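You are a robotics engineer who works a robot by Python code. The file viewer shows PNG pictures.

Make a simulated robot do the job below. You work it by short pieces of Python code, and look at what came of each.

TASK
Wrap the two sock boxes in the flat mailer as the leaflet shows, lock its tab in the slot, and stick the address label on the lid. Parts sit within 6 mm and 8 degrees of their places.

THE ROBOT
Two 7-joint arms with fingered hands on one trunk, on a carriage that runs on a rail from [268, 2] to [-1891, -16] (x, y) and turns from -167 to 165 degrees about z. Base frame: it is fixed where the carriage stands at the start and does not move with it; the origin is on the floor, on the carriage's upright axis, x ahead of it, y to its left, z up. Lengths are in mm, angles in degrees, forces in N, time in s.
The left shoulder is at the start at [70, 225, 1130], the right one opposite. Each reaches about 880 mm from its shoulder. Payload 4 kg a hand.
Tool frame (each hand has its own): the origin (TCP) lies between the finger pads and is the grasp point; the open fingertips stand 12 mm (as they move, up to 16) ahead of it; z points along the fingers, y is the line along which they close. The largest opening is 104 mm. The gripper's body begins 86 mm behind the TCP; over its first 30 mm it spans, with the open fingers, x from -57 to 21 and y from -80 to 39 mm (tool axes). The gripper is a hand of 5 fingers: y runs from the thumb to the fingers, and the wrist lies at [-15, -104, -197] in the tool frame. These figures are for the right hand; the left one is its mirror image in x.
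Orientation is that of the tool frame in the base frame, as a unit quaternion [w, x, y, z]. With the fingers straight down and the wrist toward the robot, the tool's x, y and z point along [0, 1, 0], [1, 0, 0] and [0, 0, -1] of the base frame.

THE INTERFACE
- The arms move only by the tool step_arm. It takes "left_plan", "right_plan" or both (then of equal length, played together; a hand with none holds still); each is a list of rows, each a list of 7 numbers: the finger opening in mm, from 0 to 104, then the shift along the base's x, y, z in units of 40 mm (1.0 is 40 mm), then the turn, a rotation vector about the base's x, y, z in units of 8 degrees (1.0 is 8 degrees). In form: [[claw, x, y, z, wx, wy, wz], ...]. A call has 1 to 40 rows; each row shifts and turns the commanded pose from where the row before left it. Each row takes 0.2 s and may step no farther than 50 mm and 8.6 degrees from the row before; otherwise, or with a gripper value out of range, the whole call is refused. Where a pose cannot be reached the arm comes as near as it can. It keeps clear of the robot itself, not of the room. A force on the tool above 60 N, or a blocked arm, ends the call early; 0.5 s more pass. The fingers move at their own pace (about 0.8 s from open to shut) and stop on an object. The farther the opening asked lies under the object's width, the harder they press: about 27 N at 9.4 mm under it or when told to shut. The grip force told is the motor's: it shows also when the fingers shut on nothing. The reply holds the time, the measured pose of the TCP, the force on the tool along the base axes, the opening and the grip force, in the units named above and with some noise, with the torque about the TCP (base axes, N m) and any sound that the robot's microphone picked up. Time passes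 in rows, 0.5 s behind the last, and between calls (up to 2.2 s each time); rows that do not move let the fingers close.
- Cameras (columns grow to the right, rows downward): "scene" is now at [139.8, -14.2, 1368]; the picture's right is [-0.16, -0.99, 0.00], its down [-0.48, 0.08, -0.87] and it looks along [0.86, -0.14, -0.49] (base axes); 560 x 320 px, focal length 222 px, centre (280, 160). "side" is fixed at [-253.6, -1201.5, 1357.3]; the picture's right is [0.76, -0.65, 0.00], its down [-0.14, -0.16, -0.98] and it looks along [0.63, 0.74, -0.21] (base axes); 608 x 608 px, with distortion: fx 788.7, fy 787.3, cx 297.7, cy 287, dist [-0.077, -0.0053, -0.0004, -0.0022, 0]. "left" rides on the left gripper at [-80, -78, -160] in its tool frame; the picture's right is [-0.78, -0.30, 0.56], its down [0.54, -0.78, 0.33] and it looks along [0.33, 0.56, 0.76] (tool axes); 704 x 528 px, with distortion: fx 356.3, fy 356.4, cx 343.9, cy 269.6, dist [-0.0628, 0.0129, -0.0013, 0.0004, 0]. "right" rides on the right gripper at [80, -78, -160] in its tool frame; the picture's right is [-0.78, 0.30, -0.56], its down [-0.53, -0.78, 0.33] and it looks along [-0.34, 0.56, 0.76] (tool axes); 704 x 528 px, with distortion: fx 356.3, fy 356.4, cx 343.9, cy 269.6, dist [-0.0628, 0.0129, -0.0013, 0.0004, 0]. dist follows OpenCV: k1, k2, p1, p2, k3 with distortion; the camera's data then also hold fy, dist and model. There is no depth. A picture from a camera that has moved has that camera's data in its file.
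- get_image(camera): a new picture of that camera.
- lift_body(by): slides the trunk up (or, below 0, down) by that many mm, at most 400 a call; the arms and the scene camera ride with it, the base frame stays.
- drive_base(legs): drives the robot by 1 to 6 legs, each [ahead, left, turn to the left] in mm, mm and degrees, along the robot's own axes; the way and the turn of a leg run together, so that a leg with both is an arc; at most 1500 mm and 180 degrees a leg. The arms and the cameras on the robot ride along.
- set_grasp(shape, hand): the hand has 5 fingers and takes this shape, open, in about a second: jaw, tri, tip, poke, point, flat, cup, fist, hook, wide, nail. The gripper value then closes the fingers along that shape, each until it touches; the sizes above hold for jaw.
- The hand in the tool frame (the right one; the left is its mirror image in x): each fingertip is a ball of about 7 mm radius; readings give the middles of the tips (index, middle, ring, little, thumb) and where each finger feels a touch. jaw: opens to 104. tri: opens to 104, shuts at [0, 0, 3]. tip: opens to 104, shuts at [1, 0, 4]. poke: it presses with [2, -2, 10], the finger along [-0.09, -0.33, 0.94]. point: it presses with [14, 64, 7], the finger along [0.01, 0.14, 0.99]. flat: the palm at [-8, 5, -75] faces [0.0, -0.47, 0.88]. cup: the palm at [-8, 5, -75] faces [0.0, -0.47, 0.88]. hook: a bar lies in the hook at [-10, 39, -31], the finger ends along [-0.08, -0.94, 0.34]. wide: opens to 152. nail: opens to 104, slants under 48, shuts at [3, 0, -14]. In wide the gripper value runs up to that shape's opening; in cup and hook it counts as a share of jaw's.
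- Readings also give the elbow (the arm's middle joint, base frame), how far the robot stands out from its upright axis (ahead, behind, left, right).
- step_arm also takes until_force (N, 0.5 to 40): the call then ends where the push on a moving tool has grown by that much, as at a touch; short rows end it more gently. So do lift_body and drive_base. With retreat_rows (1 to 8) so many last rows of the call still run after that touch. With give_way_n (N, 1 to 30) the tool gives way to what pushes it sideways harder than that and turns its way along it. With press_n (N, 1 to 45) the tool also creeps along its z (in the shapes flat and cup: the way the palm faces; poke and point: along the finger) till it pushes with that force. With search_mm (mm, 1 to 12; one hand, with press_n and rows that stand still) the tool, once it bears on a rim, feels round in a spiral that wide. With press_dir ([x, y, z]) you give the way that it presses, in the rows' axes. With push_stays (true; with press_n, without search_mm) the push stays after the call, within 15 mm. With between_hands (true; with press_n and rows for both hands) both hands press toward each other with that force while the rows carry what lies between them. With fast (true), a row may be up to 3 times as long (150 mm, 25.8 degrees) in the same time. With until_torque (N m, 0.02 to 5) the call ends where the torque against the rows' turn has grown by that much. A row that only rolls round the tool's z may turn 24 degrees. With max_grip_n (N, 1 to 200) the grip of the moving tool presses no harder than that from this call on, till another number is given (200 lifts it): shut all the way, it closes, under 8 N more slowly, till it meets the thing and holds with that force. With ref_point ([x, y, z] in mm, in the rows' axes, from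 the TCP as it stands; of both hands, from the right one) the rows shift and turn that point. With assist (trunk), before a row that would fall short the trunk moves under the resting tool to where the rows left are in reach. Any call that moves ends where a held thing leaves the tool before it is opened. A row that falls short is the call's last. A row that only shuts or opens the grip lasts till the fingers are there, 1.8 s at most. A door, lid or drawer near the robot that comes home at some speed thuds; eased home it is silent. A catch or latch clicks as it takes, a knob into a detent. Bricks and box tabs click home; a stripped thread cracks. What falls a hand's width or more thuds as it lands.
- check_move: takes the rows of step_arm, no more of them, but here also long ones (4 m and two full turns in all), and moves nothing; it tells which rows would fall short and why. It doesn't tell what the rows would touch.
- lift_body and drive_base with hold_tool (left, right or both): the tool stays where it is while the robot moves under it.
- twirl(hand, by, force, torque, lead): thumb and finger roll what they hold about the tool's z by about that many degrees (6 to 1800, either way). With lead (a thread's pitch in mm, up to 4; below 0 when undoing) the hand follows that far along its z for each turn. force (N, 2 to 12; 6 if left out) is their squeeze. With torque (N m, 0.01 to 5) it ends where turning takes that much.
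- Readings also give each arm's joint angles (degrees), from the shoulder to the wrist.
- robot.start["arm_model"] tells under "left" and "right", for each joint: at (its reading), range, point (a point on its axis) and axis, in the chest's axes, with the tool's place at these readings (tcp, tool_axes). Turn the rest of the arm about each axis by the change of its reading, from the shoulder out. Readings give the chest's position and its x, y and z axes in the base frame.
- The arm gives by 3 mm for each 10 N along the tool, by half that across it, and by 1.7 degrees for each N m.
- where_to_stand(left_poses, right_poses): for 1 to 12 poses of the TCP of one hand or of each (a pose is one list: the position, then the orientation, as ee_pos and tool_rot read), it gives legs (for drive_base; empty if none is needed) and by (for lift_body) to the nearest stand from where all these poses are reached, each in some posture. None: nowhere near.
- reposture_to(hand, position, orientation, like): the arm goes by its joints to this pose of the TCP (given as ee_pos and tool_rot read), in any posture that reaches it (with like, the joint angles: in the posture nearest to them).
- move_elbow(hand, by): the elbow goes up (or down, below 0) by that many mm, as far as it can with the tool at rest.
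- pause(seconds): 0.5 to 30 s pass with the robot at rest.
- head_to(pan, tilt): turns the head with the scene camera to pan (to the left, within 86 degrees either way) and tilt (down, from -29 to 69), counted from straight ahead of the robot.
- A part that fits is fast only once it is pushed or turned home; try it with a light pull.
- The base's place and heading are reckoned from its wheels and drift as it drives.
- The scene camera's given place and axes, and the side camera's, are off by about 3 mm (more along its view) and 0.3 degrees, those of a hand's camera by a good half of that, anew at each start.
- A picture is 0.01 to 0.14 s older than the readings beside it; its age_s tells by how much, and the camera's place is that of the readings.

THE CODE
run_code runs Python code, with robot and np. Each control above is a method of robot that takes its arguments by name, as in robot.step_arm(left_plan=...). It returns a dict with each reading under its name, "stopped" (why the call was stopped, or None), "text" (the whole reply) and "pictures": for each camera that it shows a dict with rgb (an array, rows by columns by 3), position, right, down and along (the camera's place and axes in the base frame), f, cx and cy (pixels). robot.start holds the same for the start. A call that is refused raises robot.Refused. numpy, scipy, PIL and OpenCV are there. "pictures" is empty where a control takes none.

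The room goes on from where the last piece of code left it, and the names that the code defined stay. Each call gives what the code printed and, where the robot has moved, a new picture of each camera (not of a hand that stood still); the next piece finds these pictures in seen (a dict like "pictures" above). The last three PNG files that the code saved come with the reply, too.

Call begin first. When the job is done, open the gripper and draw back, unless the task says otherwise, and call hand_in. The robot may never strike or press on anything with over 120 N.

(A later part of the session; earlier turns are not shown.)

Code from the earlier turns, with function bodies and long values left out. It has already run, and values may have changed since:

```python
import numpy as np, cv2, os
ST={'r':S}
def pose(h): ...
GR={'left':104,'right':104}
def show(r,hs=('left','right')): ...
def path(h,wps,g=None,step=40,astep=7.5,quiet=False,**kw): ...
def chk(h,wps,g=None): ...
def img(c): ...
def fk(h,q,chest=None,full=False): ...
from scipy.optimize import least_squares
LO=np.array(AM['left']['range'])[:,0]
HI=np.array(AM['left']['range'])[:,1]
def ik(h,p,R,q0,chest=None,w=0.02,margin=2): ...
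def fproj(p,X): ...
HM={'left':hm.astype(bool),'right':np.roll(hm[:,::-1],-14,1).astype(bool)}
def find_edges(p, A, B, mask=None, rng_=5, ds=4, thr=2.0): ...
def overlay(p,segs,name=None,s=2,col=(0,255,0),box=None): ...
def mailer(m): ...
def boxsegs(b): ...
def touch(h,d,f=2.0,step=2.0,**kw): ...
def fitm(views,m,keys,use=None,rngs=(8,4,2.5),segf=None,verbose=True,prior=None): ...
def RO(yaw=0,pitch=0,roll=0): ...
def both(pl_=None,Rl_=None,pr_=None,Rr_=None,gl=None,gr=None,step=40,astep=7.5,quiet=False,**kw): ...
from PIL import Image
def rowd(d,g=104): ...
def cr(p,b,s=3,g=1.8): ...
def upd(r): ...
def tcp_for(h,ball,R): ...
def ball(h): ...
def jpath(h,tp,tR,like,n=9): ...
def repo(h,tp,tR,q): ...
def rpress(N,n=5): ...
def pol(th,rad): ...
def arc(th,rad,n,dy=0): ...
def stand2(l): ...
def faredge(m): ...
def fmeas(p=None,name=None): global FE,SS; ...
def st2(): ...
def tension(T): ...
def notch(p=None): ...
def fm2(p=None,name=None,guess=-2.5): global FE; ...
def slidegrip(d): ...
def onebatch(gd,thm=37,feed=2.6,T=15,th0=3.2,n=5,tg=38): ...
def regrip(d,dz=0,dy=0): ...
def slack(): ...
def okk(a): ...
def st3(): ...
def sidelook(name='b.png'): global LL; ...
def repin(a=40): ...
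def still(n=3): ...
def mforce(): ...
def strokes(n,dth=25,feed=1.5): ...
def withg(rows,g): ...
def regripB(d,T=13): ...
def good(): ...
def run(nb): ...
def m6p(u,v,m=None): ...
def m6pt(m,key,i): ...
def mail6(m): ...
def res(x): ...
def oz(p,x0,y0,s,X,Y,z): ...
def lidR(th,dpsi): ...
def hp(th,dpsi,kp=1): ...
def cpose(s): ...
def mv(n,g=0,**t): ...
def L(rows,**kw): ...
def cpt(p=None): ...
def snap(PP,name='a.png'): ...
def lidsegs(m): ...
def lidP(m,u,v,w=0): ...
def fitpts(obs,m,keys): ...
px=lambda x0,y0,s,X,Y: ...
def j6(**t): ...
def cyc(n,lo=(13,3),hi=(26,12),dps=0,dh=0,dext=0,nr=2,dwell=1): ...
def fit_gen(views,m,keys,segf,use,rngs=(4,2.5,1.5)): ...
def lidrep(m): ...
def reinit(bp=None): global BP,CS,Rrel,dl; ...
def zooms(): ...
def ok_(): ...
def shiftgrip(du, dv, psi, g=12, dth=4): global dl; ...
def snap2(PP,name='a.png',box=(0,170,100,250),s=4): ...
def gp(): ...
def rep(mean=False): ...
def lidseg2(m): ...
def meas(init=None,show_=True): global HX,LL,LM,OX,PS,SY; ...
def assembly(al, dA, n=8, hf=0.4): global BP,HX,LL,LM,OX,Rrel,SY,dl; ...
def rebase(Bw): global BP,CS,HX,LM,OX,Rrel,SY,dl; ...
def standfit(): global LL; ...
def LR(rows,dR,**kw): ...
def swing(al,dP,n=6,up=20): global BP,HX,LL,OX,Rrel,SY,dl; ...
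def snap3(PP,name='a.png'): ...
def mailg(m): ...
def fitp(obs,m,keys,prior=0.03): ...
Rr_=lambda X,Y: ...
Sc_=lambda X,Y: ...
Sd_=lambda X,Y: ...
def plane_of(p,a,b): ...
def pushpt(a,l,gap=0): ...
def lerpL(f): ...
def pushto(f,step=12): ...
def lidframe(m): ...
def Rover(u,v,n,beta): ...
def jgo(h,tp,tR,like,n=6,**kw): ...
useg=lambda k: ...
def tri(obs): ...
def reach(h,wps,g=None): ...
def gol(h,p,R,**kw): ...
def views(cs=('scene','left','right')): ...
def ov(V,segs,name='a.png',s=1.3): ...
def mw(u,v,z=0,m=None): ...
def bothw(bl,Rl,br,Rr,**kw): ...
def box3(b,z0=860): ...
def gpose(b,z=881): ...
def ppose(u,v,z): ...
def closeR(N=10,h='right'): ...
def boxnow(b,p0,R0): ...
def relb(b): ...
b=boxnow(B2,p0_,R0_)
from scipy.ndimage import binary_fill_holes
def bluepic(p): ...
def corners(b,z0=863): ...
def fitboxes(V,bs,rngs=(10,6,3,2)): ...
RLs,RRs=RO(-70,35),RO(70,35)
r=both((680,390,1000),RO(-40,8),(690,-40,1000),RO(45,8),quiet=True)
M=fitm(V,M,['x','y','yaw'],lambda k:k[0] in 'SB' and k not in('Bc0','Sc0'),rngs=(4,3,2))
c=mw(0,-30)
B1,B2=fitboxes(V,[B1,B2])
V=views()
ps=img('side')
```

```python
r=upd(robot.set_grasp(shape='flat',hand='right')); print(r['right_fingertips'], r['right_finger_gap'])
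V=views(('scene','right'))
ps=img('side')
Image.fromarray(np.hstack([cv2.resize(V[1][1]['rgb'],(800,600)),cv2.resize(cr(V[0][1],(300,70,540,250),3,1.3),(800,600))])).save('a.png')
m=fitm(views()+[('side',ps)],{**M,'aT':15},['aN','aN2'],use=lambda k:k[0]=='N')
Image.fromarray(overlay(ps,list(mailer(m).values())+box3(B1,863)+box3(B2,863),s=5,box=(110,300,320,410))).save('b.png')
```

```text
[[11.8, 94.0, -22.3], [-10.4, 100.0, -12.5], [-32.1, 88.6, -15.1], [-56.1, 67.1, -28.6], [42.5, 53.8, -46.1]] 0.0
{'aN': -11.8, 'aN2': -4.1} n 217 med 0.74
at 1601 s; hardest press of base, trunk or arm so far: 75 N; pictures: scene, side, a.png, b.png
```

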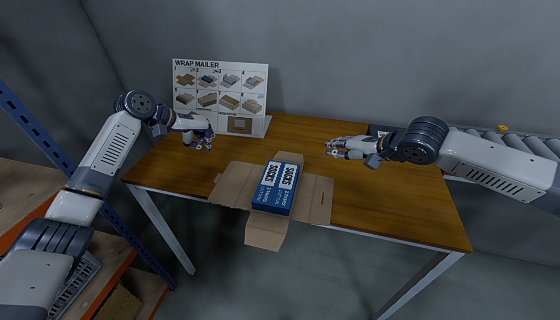

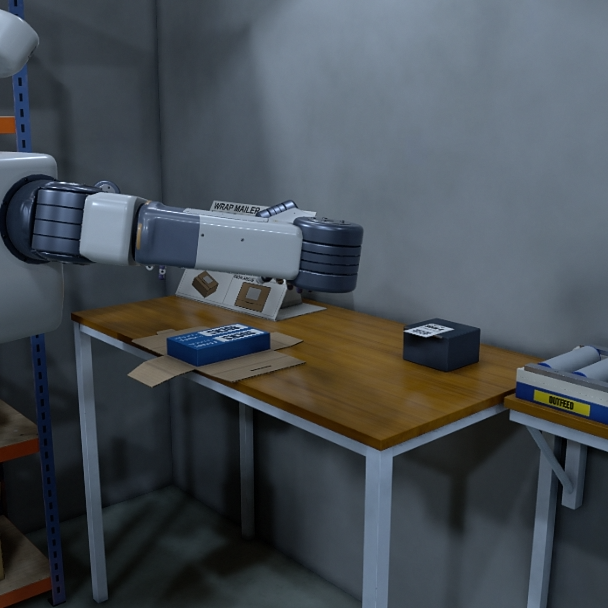

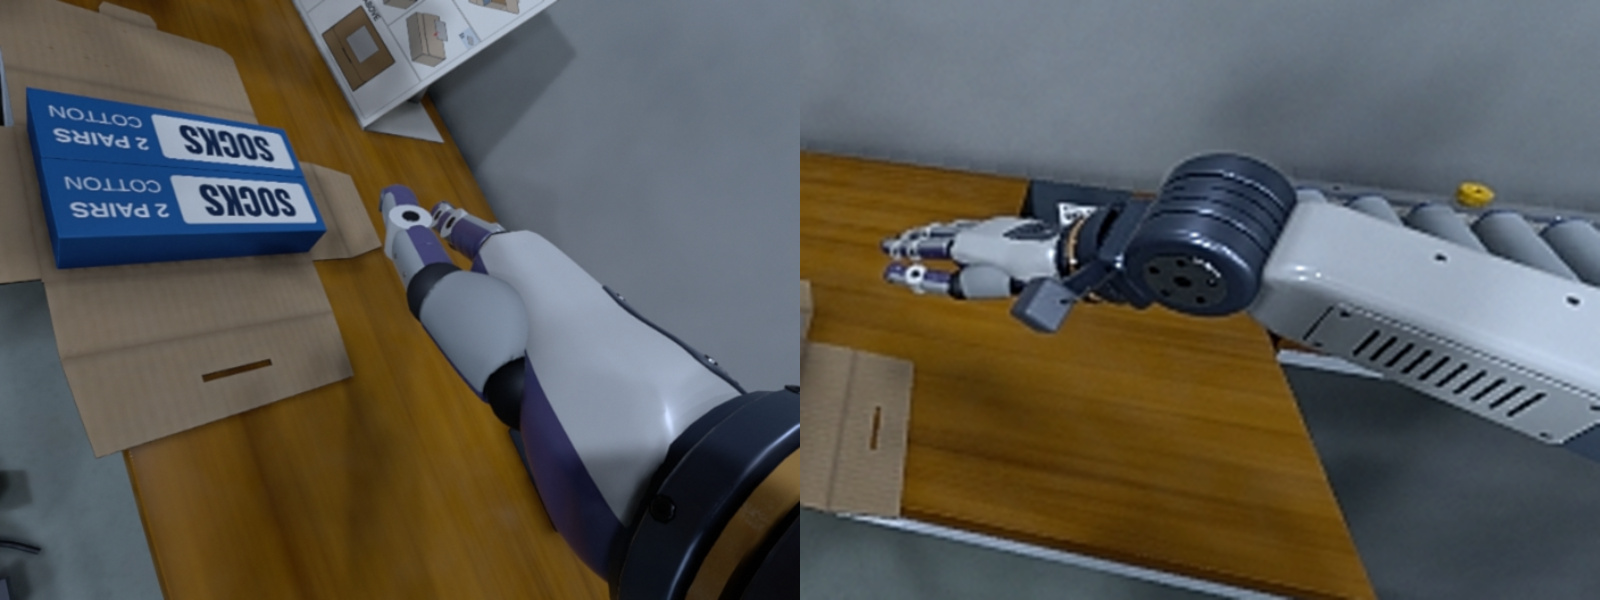

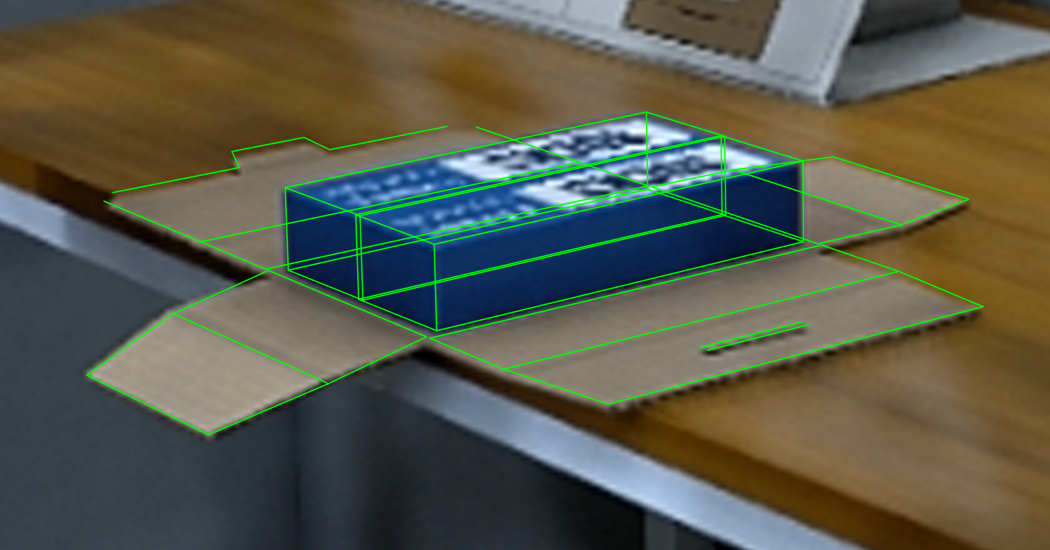

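```python
M.update(aN=-11.8,aN2=-4.1,aT=15)
MT=np.array([-10.4,100,-12.5])
def tf(tip,R,off=MT): return np.array(tip,float)-R@off
for yaw,pitch in((35,35),(45,35),(45,30)):
    R=RO(yaw,pitch)
    print(yaw,pitch)
    q=ST['r']['right_joint angles']
    for tip in((520,-60,950),(470,60,830),(480,110,815),(525,150,815),(530,150,870),(578,150,900)):
        q,e,a=ik('right',tf(tip,R),R,q); pts=fk('right',q,full=True)[2]; print('  ',tip,q.round(0),round(e,1),round(a,1),'elbow',pts[3].round(0),'wrist',pts[6].round(0))
R=RO(45,35)
chk('right',[(tf(t,R),R) for t in((520,-60,950),(470,60,830),(480,110,815),(525,150,815),(530,150,870),(578,150,900))])
Rl=RO(-55,15); chk('left',[(tcp_for('left',mw(10,30,80),Rl),Rl),(tcp_for('left',mw(10,30,45),Rl),Rl)])
print(fk('right',ST['r']['right_joint angles'],full=True)[2].round(0))
```

```text
35 35
   (520, -60, 950) [  36.   73. -105.  141.  -60.  -57.  107.] 0.0 0.0 elbow [ 323. -506. 1127.] wrist [ 342. -191.  967.]
   (470, 60, 830) [  23.   41. -105.  117.  -62.  -70.  102.] 0.0 0.0 elbow [ 340. -388.  974.] wrist [292. -71. 847.]
   (480, 110, 815) [  24.   32. -102.  110.  -58.  -69.  100.] 0.0 0.0 elbow [ 346. -342.  950.] wrist [302. -21. 832.]
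   (525, 150, 815) [ 28.  27. -99. 105. -52. -66.  98.] 0.0 0.0 elbow [ 368. -309.  948.] wrist [347.  19. 832.]
   (530, 150, 870) [ 32.  29. -97. 115. -45. -69.  91.] 0.0 0.0 elbow [ 382. -318.  961.] wrist [352.  19. 887.]
   (578, 150, 900) [ 37.  31. -94. 116. -37. -66.  89.] 0.0 0.0 elbow [ 408. -323.  984.] wrist [400.  19. 917.]
45 35
   (520, -60, 950) [  45.   80. -110.  137.  112.   41.  -63.] 0.0 0.0 elbow [ 312. -521. 1165.] wrist [ 367. -220.  967.]
   (470, 60, 830) [  30.   47. -108.  118.  115.   58.  -73.] 0.0 0.0 elbow [ 360. -412. 1008.] wrist [ 317. -100.  847.]
   (480, 110, 815) [  30.   38. -106.  112.  120.   59.  -76.] 0.0 0.0 elbow [ 370. -368.  980.] wrist [327. -50. 832.]
   (525, 150, 815) [  35.   33. -103.  106.  127.   55.  -77.] 0.0 0.0 elbow [ 393. -335.  977.] wrist [372. -10. 832.]
   (530, 150, 870) [  39.   35. -103.  116.  135.   58.  -85.] 0.0 0.0 elbow [ 409. -346.  997.] wrist [377. -10. 887.]
   (578, 150, 900) [  46.   37. -100.  117.  143.   53.  -86.] 0.0 0.0 elbow [ 432. -351. 1024.] wrist [425. -10. 917.]
45 30
   (520, -60, 950) [  41.   83. -102.  141.  -55.  -37.  107.] 0.0 0.0 elbow [ 301. -526. 1175.] wrist [ 369. -218.  986.]
   (470, 60, 830) [  28.   49. -103.  122.  -56.  -55.   98.] 0.0 0.0 elbow [ 351. -422. 1011.] wrist [319. -98. 866.]
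   (480, 110, 815) [  29.   40. -102.  116.  -51.  -56.   95.] 0.0 0.0 elbow [ 363. -377.  981.] wrist [329. -48. 851.]
   (525, 150, 815) [ 33.  34. -99. 110. -44. -53.  93.] 0.0 0.0 elbow [ 388. -343.  977.] wrist [374.  -8. 851.]
   (530, 150, 870) [ 38.  36. -99. 120. -35. -57.  87.] 0.0 0.0 elbow [ 405. -351.  997.] wrist [379.  -8. 906.]
   (578, 150, 900) [ 45.  38. -96. 120. -26. -54.  85.] 0.0 0.0 elbow [ 430. -355. 1025.] wrist [427.  -8. 936.]
every row is in reach
right fingertips at the last pose, as now bent (base frame): [[556.0, 159.0, 905.0], [578.0, 151.0, 901.0], [587.0, 128.0, 896.0], [586.0, 93.0, 894.0], [501.0, 149.0, 902.0]]
every row is in reach
left fingertips at the last pose, as now bent (base frame): [[694.0, 195.0, 906.0], [694.0, 215.0, 953.0], [704.0, 229.0, 960.0], [712.0, 239.0, 966.0], [683.0, 206.0, 947.0]]
[[ 184. -136. 1224.]
 [ 198. -205. 1224.]
 [ 271. -275. 1211.]
 [ 455. -424. 1182.]
 [ 516. -340. 1180.]
 [ 607. -142. 1181.]
 [ 635. -115. 1142.]]
at 1601 s; hardest press of base, trunk or arm so far: 75 N; pictures: scene, side
```

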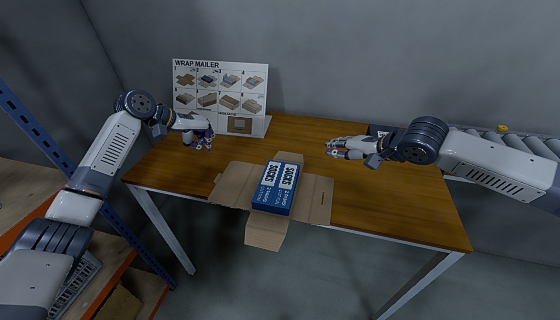

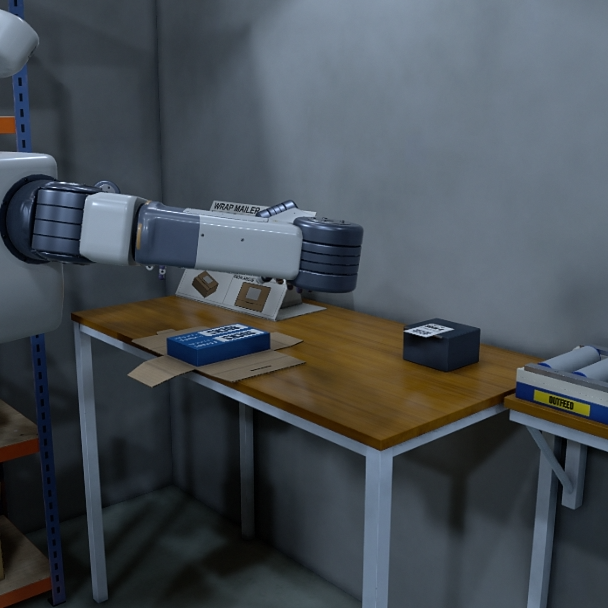

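```python
def tips(h):
    p,R=pose(h); return (p+np.array(ST['r'][h+'_fingertips'])@R.T).round(1)
def still(h,n=3):
    r=upd(robot.step_arm(**{h+'_plan':[rowd((0,0,0),GR[h])]*n})); return np.array(r[h+'_mean force'])
def press(h,N,n=5,k=3.0):
    for i in range(n):
        F=still(h,2); d=np.clip((N-F[2])/k,-6,6)
        if abs(N-F[2])<1.0: break
        r=upd(robot.step_arm(**{h+'_plan':[rowd((0,0,-d/2),GR[h])]*2}))
        if r['stopped']: break
    print('  press',h,ST['r'][h+'_wrist_force'],ball(h).round(1))
Rl=RO(-55,15)
gol('left',tcp_for('left',mw(10,30,60),Rl),Rl,quiet=True)
touch('left',(0,0,-22),2.0); press('left',6)
RF=RO(25,28)
w=[(tf(t,RF),RF) for t in((520,-40,960),(480,20,850),(470,60,805),(480,150,800))]
assert reach('right',w); path('right',w); print(tips('right'),ST['r']['right_joint angles'])
```

```text
t=1605.6 stopped=stopped in row 9 (left hand): the force on the tool changed by as much as was asked; the commanded pose now lies on the row's line, as far along as the tool got
  left p=[695.1, 197.5, 911.0] q=[0.122, 0.946, 0.298, 0.039] F=[-0.3, -0.1, 0.7] T=[0.0, 0.05, -0.01] gap=0.0 gf=0.1
  left_touch: [[-4.4, 3.3, 10.1], None, None, None, None]
  press left [0.4, 0.3, 6.4] [695.1 195.  908.7]
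right hand would fall short: row 5, 6, 7 (row 5: joint 4 at its end (1 is at the shoulder); short by 11.0 mm and 1.0 degrees; another posture of the arm reaches the last pose; with assist the robot looks for a place from which the rows are in reach)
right fingertips at the last pose, as now bent (base frame): [[462.0, 165.0, 806.0], [482.0, 150.0, 809.0], [483.0, 126.0, 810.0], [470.0, 95.0, 810.0], [409.0, 172.0, 810.0]]
Traceback (most recent call last):
  File "code216", line 18, in <module>
    assert reach('right',w); path('right',w); print(tips('right'),ST['r']['right_joint angles'])
           ~~~~~^^^^^^^^^^^
AssertionError
at 1610 s; hardest press of base, trunk or arm so far: 75 N; pictures: scene, left, side
```

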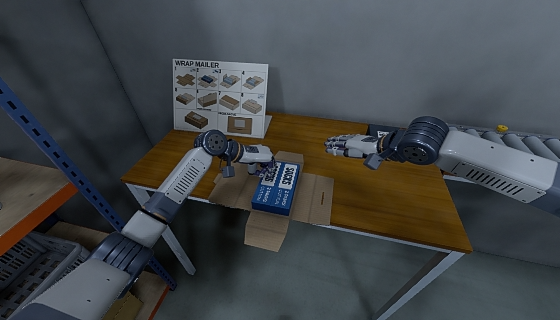

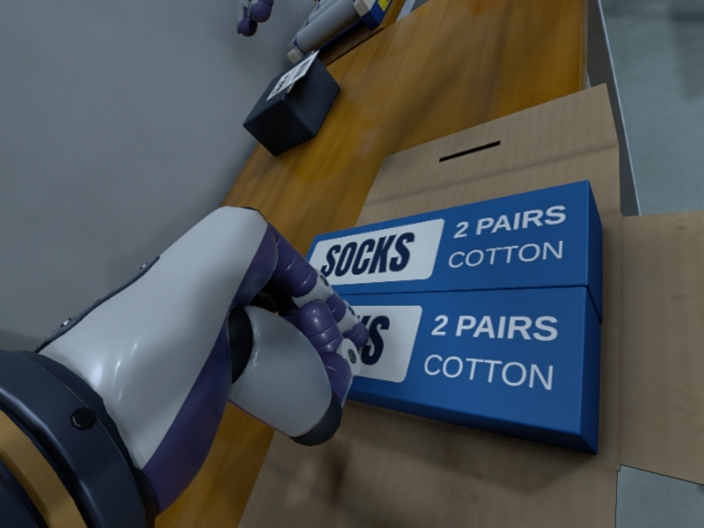

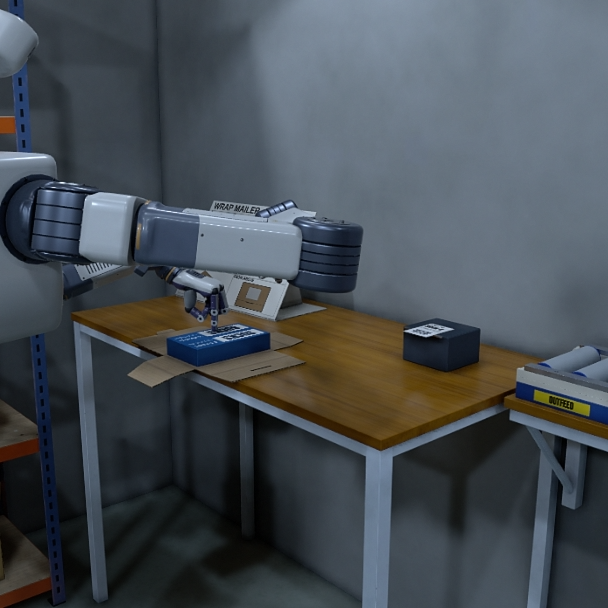

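```python
R1=RO(40,20)
w=[(tf((560,30,950),R1),R1),(tf((510,50,870),RO(32,26)),RO(32,26))]+[(tf(t,RF),RF) for t in((480,60,805),(480,150,800))]
assert reach('right',w); path('right',w); print(tips('right'),ST['r']['right_joint angles'])
```

```text
t=1613.4 stopped=None
  right p=[399.4, 125.2, 743.5] q=[0.131, 0.521, 0.819, 0.202] F=[0.4, 0.1, -0.4] T=[-0.02, 0.0, -0.01] gap=0.0 gf=0.0
  left_touch: [[-5.2, 3.3, 10.7], None, None, None, None]
[[459.9 166.5 805.3]
 [480.1 152.3 809.9]
 [481.5 127.5 810.5]
 [468.4  97.3 810.4]
 [406.7 173.8 810.7]] [15.3, 19.0, -91.4, 105.9, -50.1, -76.9, 87.4]
at 1613 s; hardest press of base, trunk or arm so far: 75 N; pictures: scene, right, side
```

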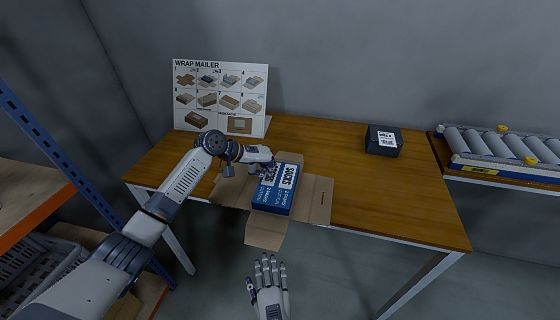

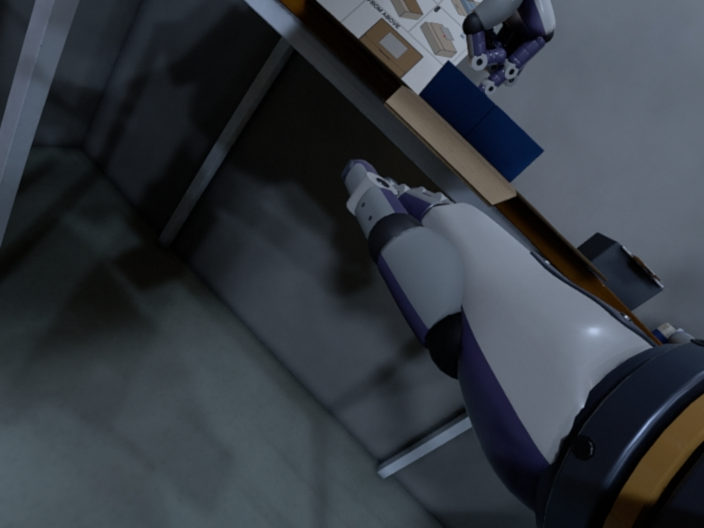

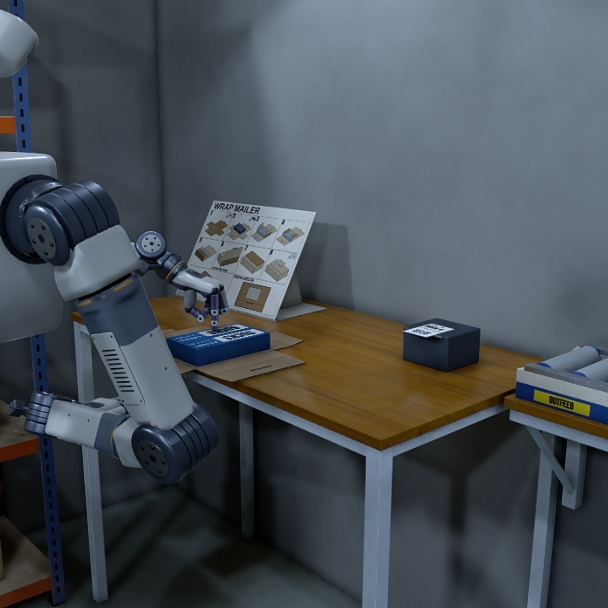

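```python
MT=np.array(ST['r']['right_fingertips'][1]); print(ST['r']['right_fingertips'])
def tf(tip,R): return np.array(tip,float)-R@MT
p,R=pose('left'); print('left cam',p+R@[-80,-78,-160])
HN=mw(-M['L']/2,0,3)
def arcN(a,r=38,off=9.5,y=165):
    a=np.radians(a); return np.array([HN[0]-r*np.cos(a)-off*np.sin(a),y,HN[2]+r*np.sin(a)-off*np.cos(a)])
w=[(tf(t,RF),RF) for t in((490,165,803),(545,165,812),(545,165,835))]
assert reach('right',w); path('right',w,step=15); print(still('right',4),tips('right')[1])
for a in(0,20,40,60):
    gol('right',tf(arcN(a),RF),RF,step=6,quiet=True); print(a,still('right',5),tips('right')[1:3],ST['r']['right_touch'] if 'right_touch' in ST['r'] else '',ST['r']['left_wrist_force'])
```

```text
[[11.6, 92.8, -20.9], [-9.9, 105.8, -19.1], [-32.9, 97.9, -23.9], [-54.7, 76.0, -35.3], [40.7, 55.5, -46.9]]
left cam [ 562.9  246.8 1045.1]
t=1615.5 stopped=None
  right p=[466.0, 139.0, 766.5] q=[0.127, 0.522, 0.818, 0.207] F=[-0.2, 1.0, -0.3] T=[0.0, -0.03, -0.04] gap=0.0 gf=0.1
  left_touch: [[-6.5, -8.1, 6.9], None, None, None, None]
  right_touch: [None, [-9.7, 56.1, -73.4], None, None, None]
[ 0.1  0.1 -0.7] [545.5 163.4 833.2]
0 [-0.1 -0.2 -0.9] [[546.9 163.2 851.6]
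 [548.6 140.  856.1]] [None, None, [-30.9, 47.2, -75.8], None, None] [0.1, -0.2, 5.0]
20 [-0.8  0.  -1.4] [[545.3 164.3 862. ]
 [545.9 140.2 866.6]] [None, None, [-32.9, 90.8, -42.3], None, None] [-1.3, 0.6, 5.8]
40 [-1.  -0.2 -3.4] [[548.6 164.  875.6]
 [549.4 140.  878.8]] [None, None, [-38.1, 104.9, -22.3], None, None] [0.2, -1.0, 4.9]
60 [-1.6  0.2 -0.8] [[556.6 163.3 890.3]
 [556.4 139.2 900.9]] [None, None, [-38.8, 108.9, -28.4], None, None] [1.3, -2.0, 5.6]
at 1627 s; hardest press of base, trunk or arm so far: 75 N; pictures: scene, right, side
```

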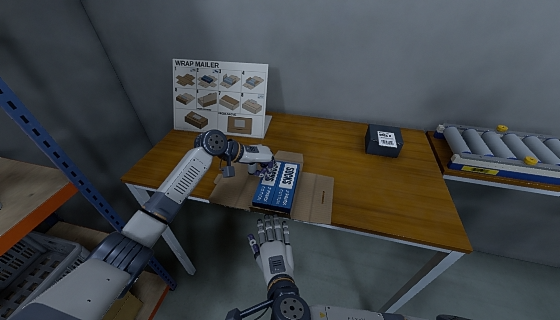

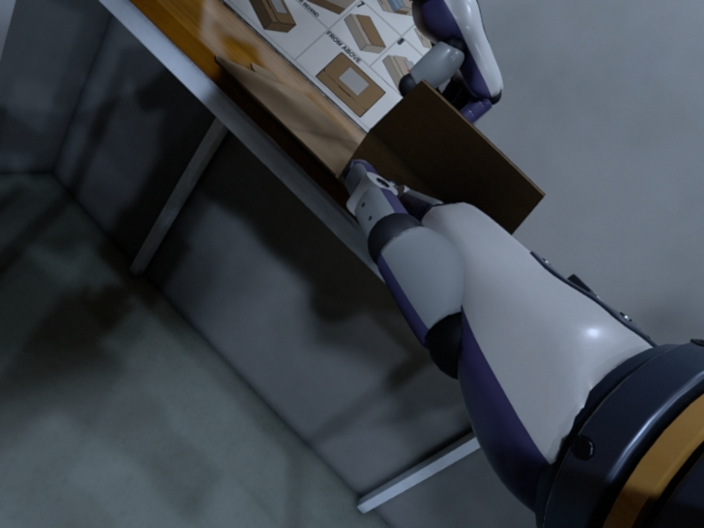

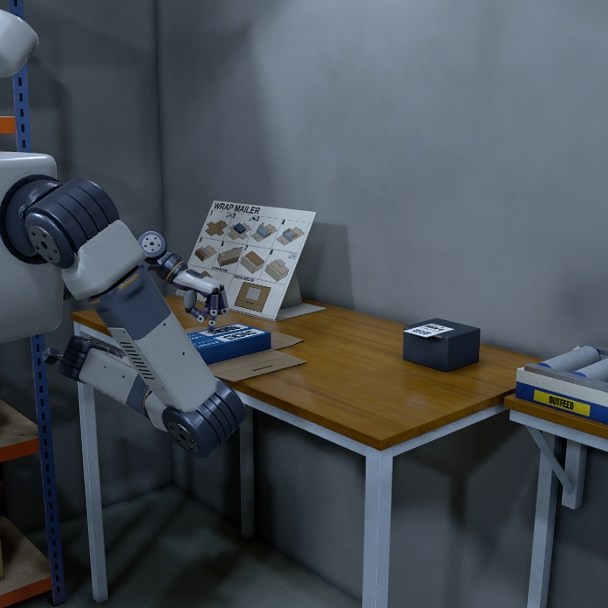

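```python
print(tips('left')[0],pose('left')[0],ST['r']['left_fingertips'][0],ST['r']['chest position'])
V=views()
ov(V,list(mailer({**M,'aN':60,'aN2':0}).values())+box3(B1,863)+box3(B2,863))
```

```text
[688.7 200.2 909.2] [696.1 197.1 910.6] [-4.3, -6.9, -0.4] [83.0, -0.2, 1223.5]
at 1628 s; hardest press of base, trunk or arm so far: 75 N; pictures: a.png
```

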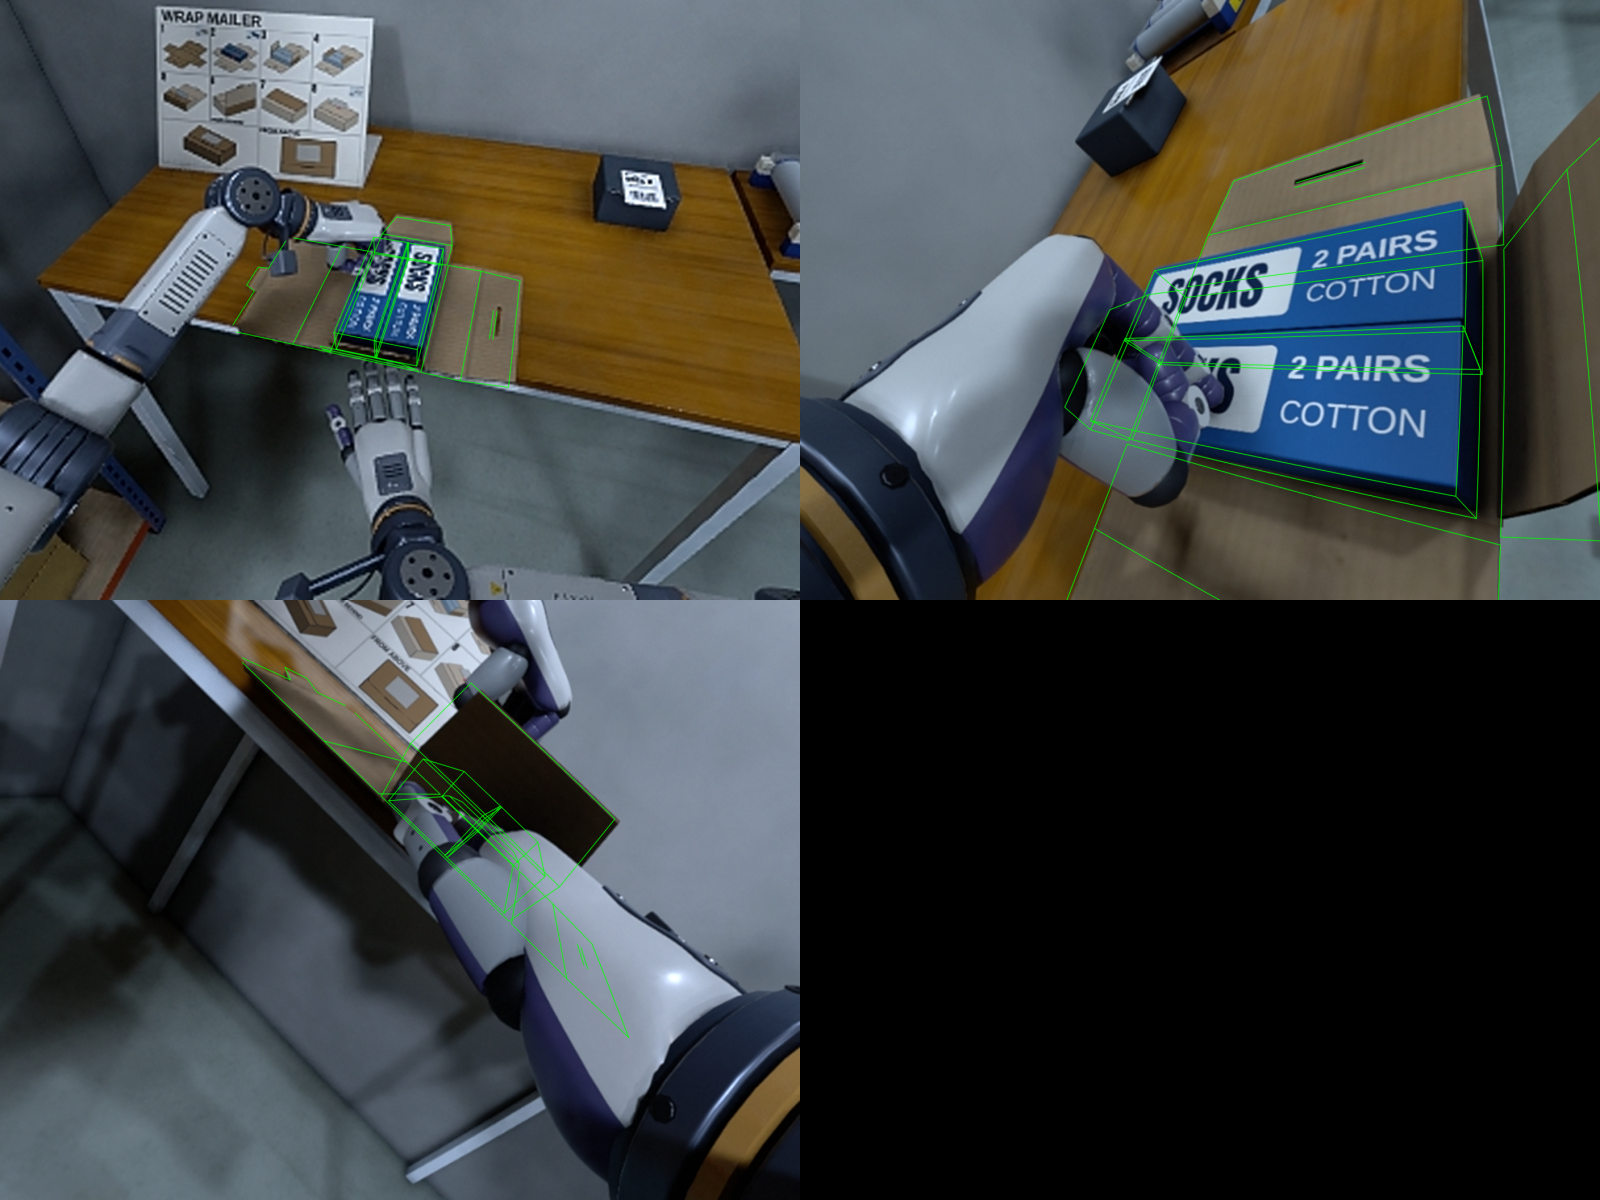

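```python
for a in(72,85,92):
    gol('right',tf(arcN(a,r=36),RF),RF,step=4,quiet=True); print(a,still('right',5),tips('right')[1:3],ST['r'].get('right_touch'),ST['r']['left_wrist_force'])
for i in range(8):
    upd(robot.step_arm(right_plan=[rowd((1.2,0,0))])); F=still('right',4); print(F,tips('right')[1:3].round(0).tolist())
    if F[0]<-3.6: break
V=views()
m=fitm(V,{**M,'aN':97,'aN2':0},['aN','aN2'],use=lambda k:k[0]=='N' and k[1]!='c')
ov(V,list(mailer(m).values())+box3(B1,863)+box3(B2,863))
```

```text
72 [-1.8  0.  -1.1] [[564.7 163.2 897.4]
 [563.8 139.6 890.5]] [None, [-15.5, 114.6, -19.9], None, None, None] [1.1, -1.2, 5.2]
85 [-1.7 -0.5  0.1] [[570.7 164.9 897.9]
 [571.5 140.3 893.4]] [None, [-14.6, 114.2, -18.3], None, None, None] [1.2, -0.7, 4.9]
92 [-1.3  0.5  0.1] [[575.2 164.7 900.2]
 [576.  139.7 895.5]] [None, [-15.1, 113.8, -18.5], None, None, None] [0.6, 0.2, 4.7]
[-1.  -0.1  0.5] [[577.0, 165.0, 897.0], [577.0, 142.0, 893.0]]
[-2.   0.3 -0. ] [[580.0, 164.0, 901.0], [579.0, 140.0, 896.0]]
[-1.4 -0.3 -0.1] [[580.0, 164.0, 906.0], [578.0, 140.0, 897.0]]
[-0.4  0.1  5.6] [[580.0, 165.0, 906.0], [579.0, 140.0, 898.0]]
[-0.3  0.7  8.2] [[581.0, 165.0, 907.0], [579.0, 141.0, 901.0]]
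[-1.4  0.1  8.5] [[582.0, 164.0, 907.0], [581.0, 141.0, 902.0]]
[-2.  -0.6  8.3] [[582.0, 165.0, 907.0], [582.0, 141.0, 901.0]]
[-2.8 -0.6  7.9] [[583.0, 165.0, 907.0], [582.0, 141.0, 902.0]]
{'aN': 99.9, 'aN2': -7.9} n 68 med 0.52
at 1651 s; hardest press of base, trunk or arm so far: 75 N; pictures: scene, right, side, a.png
```

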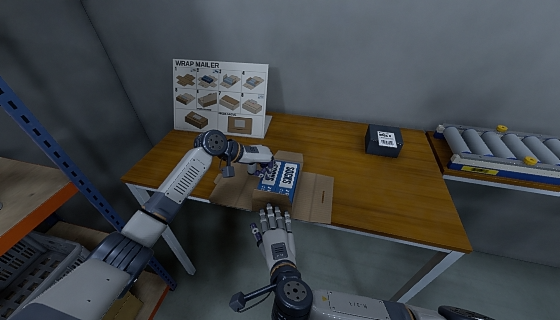

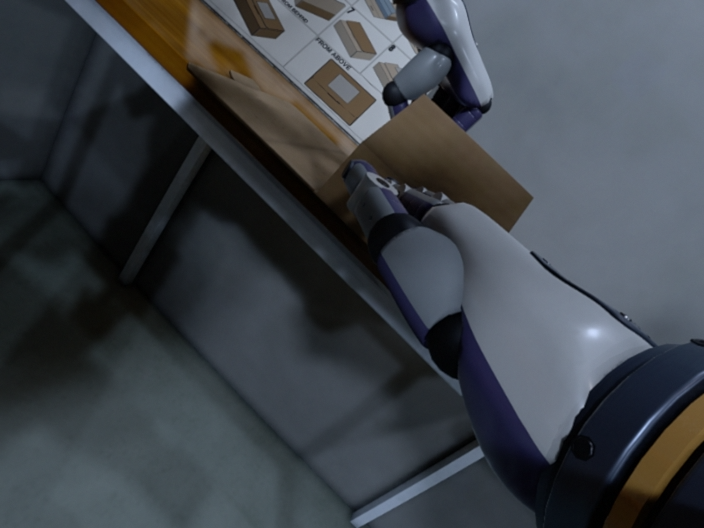

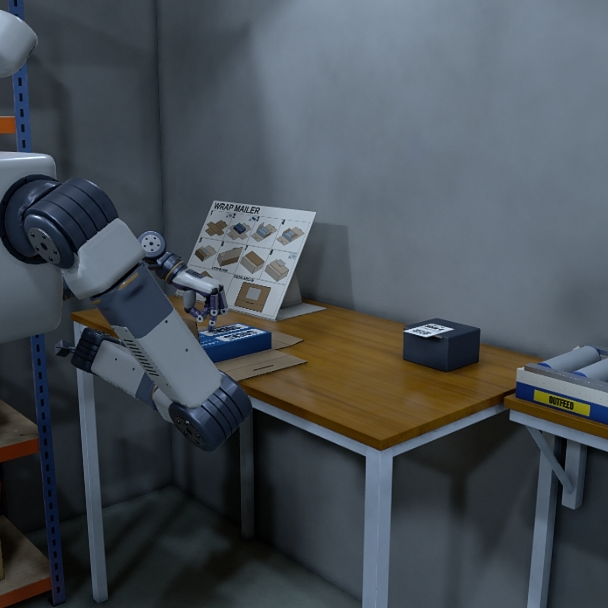

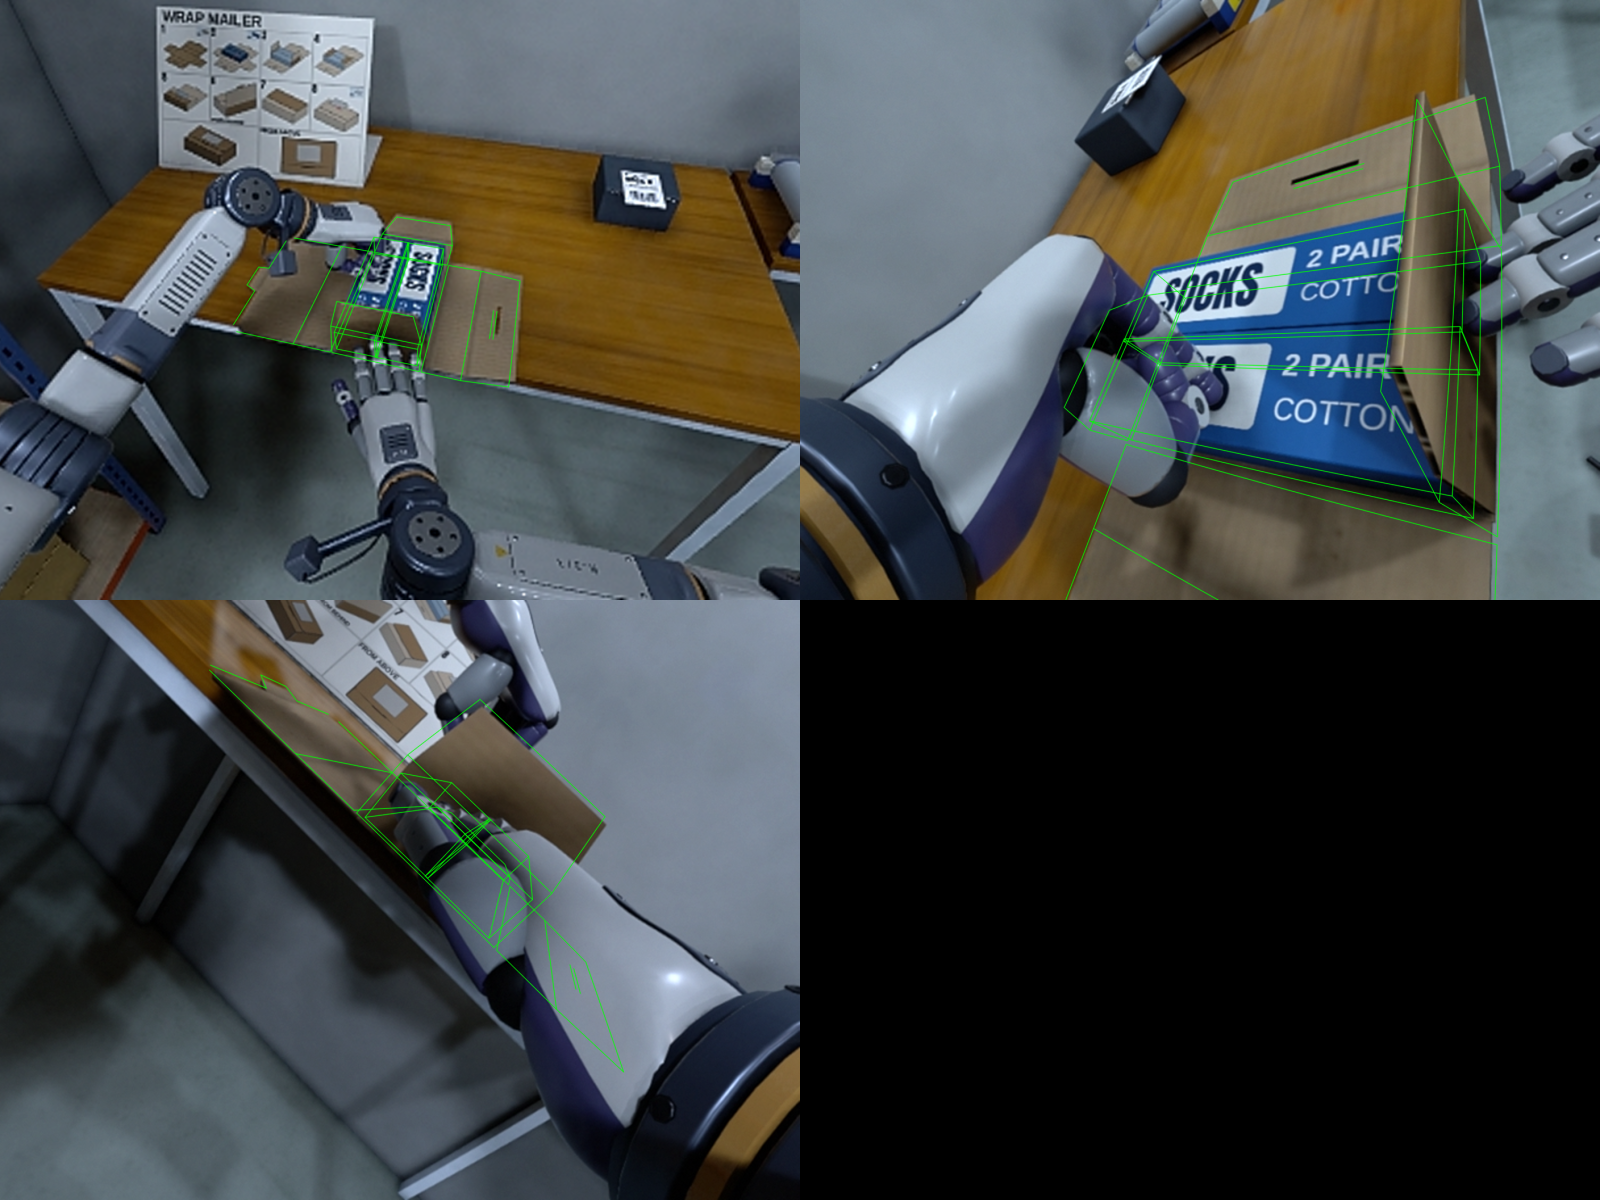

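```python
r=ST['r']; print(r['right_joint angles'],r['right_elbow'],r['right_wrist_torque'],r.get('right_touch'),LO,HI)
print(fk('right',r['right_joint angles'],full=True)[2].round(0))
for i in range(3):
    upd(robot.step_arm(right_plan=[rowd((-2,0,0))]*2)); F=still('right',4); print(F,tips('right')[1:3].round(0).tolist(),ST['r']['right_joint angles'])
upd(robot.step_arm(right_plan=[rowd((-8,0,0))]*5)); print(still('right',4),tips('right')[1])
V=views()
m=fitm(V,{**M,'aN':78,'aN2':0},['aN','aN2'],use=lambda k:k[0]=='N' and k[1]!='c',rngs=(20,10,4,2.5))
ov(V,list(mailer(m).values())+box3(B1,863)+box3(B2,863))
print(ST['r']['text'][-200:])
```

```text
[27.5, 20.2, -81.7, 114.1, -33.2, -76.2, 75.6] [366.6, -273.1, 935.3] [0.23, -0.82, 0.02] [None, [-14.2, 113.9, -17.7], None, None, None] [ -66.  -23. -147.    2. -164. -115. -172.] [170. 147. 147. 144. 164. 115. 172.]
[[ 182. -138. 1224.]
 [ 196. -206. 1224.]
 [ 246. -232. 1139.]
 [ 366. -273.  936.]
 [ 364. -168.  932.]
 [ 339.   46.  959.]
 [ 385.   67.  937.]]
[0.  0.  8.2] [[580.0, 165.0, 906.0], [579.0, 142.0, 901.0]] [27.9, 20.1, -82.5, 114.2, -33.1, -77.0, 76.2]
[-0.7 -0.4  8.5] [[577.0, 164.0, 906.0], [577.0, 141.0, 902.0]] [27.5, 20.1, -82.8, 114.5, -33.8, -77.3, 76.2]
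[-0.9 -0.3  7.8] [[571.0, 164.0, 908.0], [571.0, 141.0, 903.0]] [27.1, 19.9, -83.0, 114.9, -34.2, -78.0, 76.0]
[ 0.1  0.1 -0.1] [534.6 162.8 899. ]
{'aN': 85.5, 'aN2': -11.2} n 65 med 0.83
[83.3, 0.5, 1223.1]
chest axes: [[0.9799, 0.1996, 0.0008], [-0.1996, 0.9799, 0.0], [-0.0007, -0.0002, 1.0]]
head pan, tilt: [3.0, 42.0]
hardest press of base, trunk or arm so far: 75 N
stops so far: 1
at 1659 s; hardest press of base, trunk or arm so far: 75 N; pictures: scene, right, side, a.png
```

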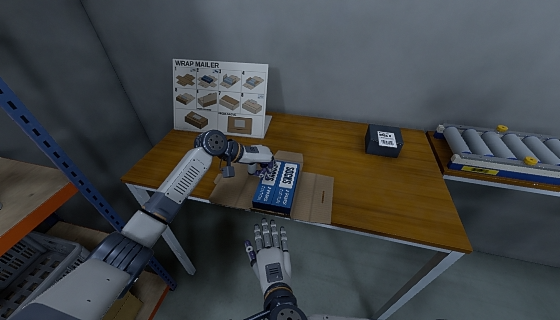

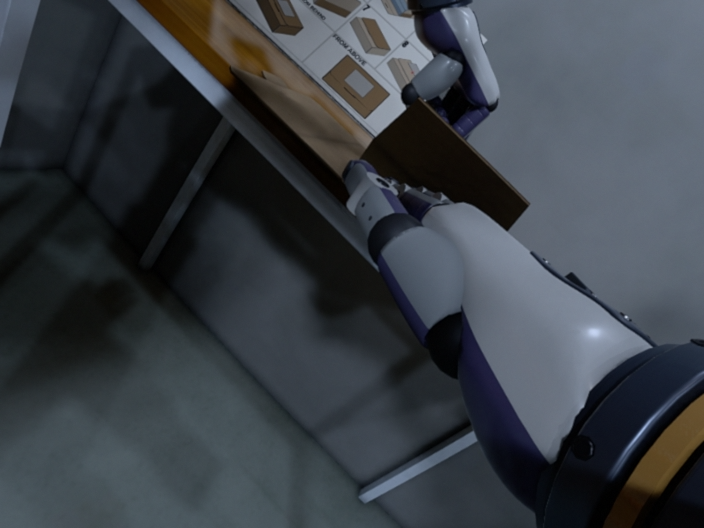

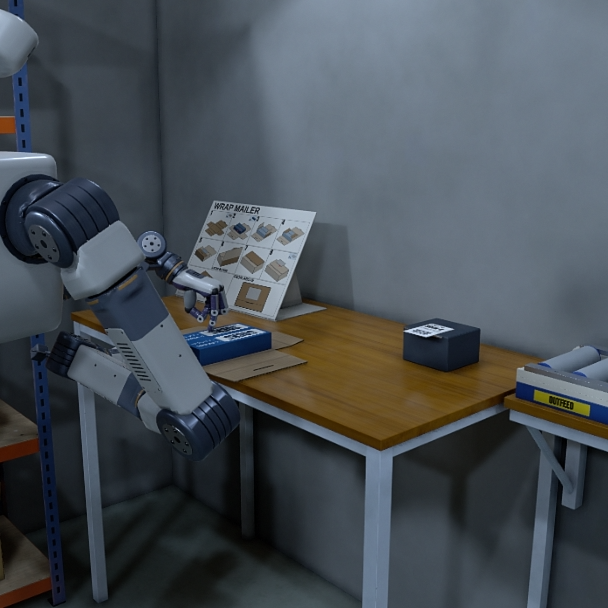

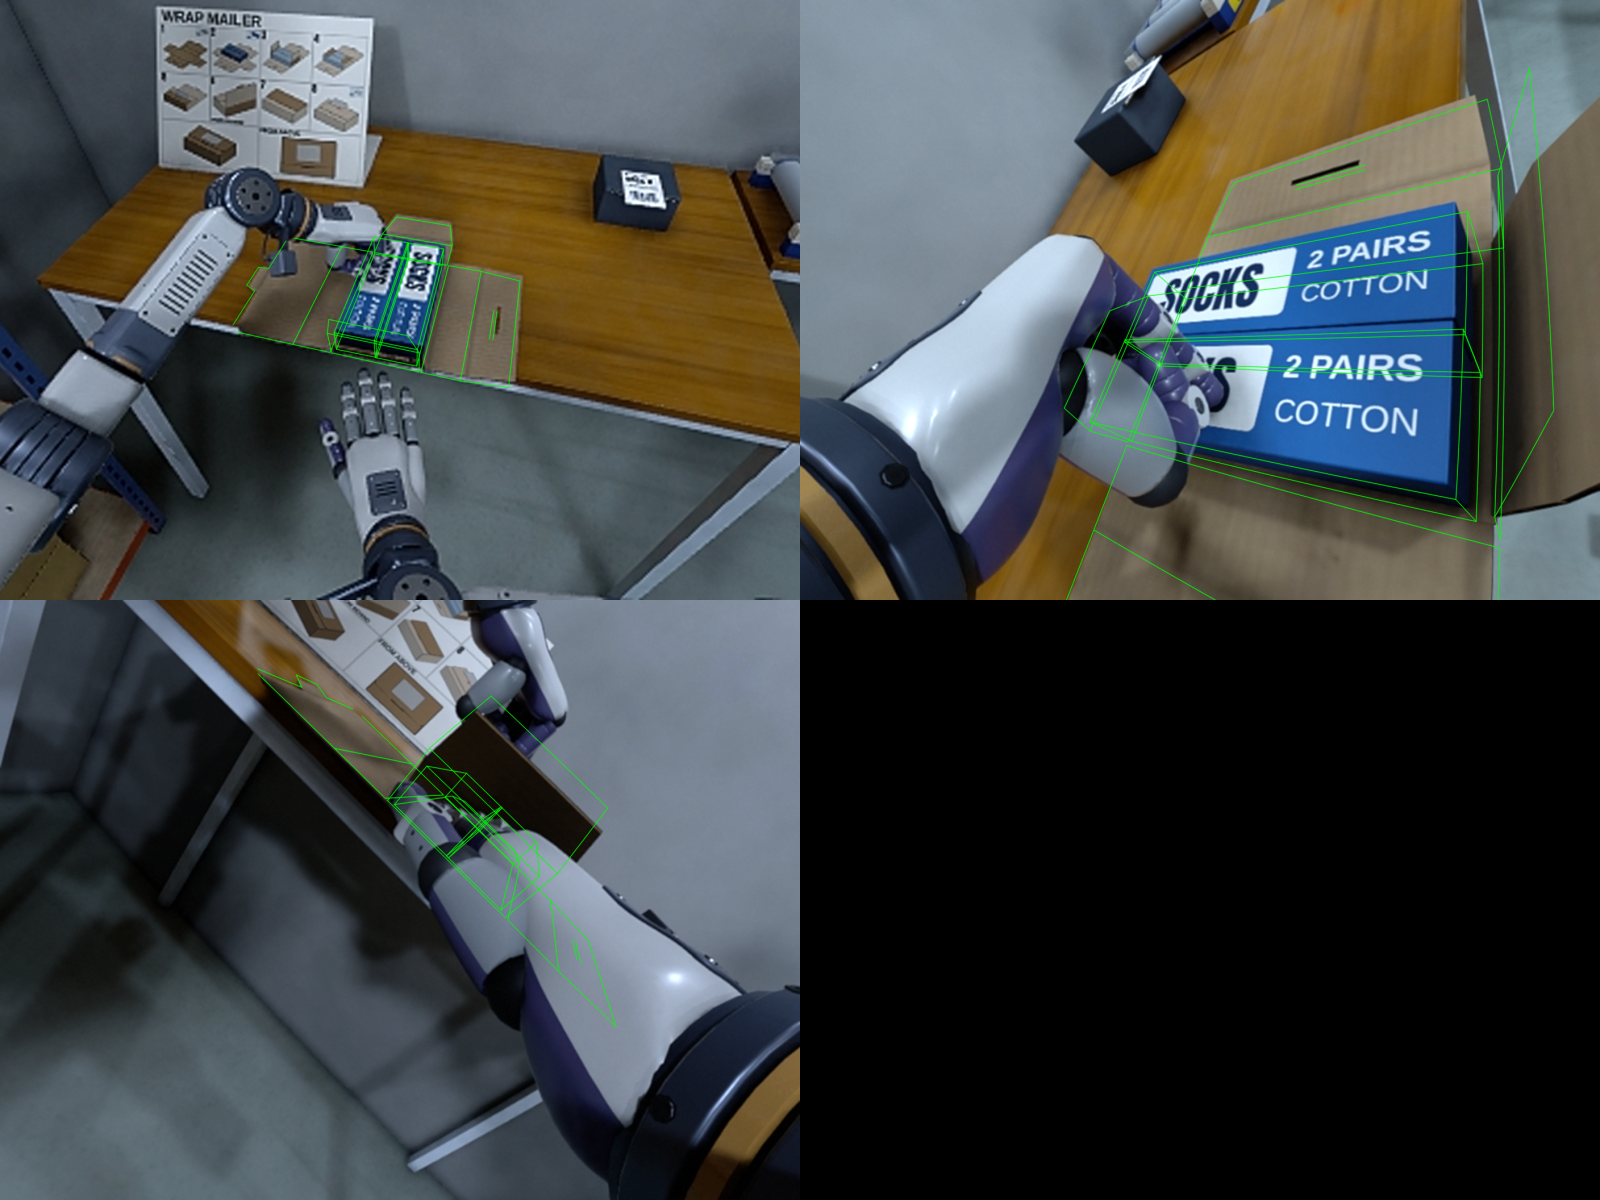

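```python
m=fitm(V,M,['x','y','yaw'],use=lambda k:k[0] in'SBs' )
m=fitm(V,{**m,'aN':60,'aN2':0},['aN','aN2'],use=lambda k:k[0]=='N' and k[1]!='c',rngs=(14,8,4,2.5))
ov(V,list(mailer(m).values()))
B1,B2=fitboxes(V[:2],[B1,B2])
```

```text
{'x': 688.3, 'y': 161.5, 'yaw': 1.8} n 495 med 0.74
{'aN': 69.4, 'aN2': -21.0} n 86 med 0.52
  n 214 med 0.5
  on base u 5.2 v 27.3 yaw 1.8
  on base u 6.8 v -31.2 yaw 2.0
at 1659 s; hardest press of base, trunk or arm so far: 75 N; pictures: a.png
```

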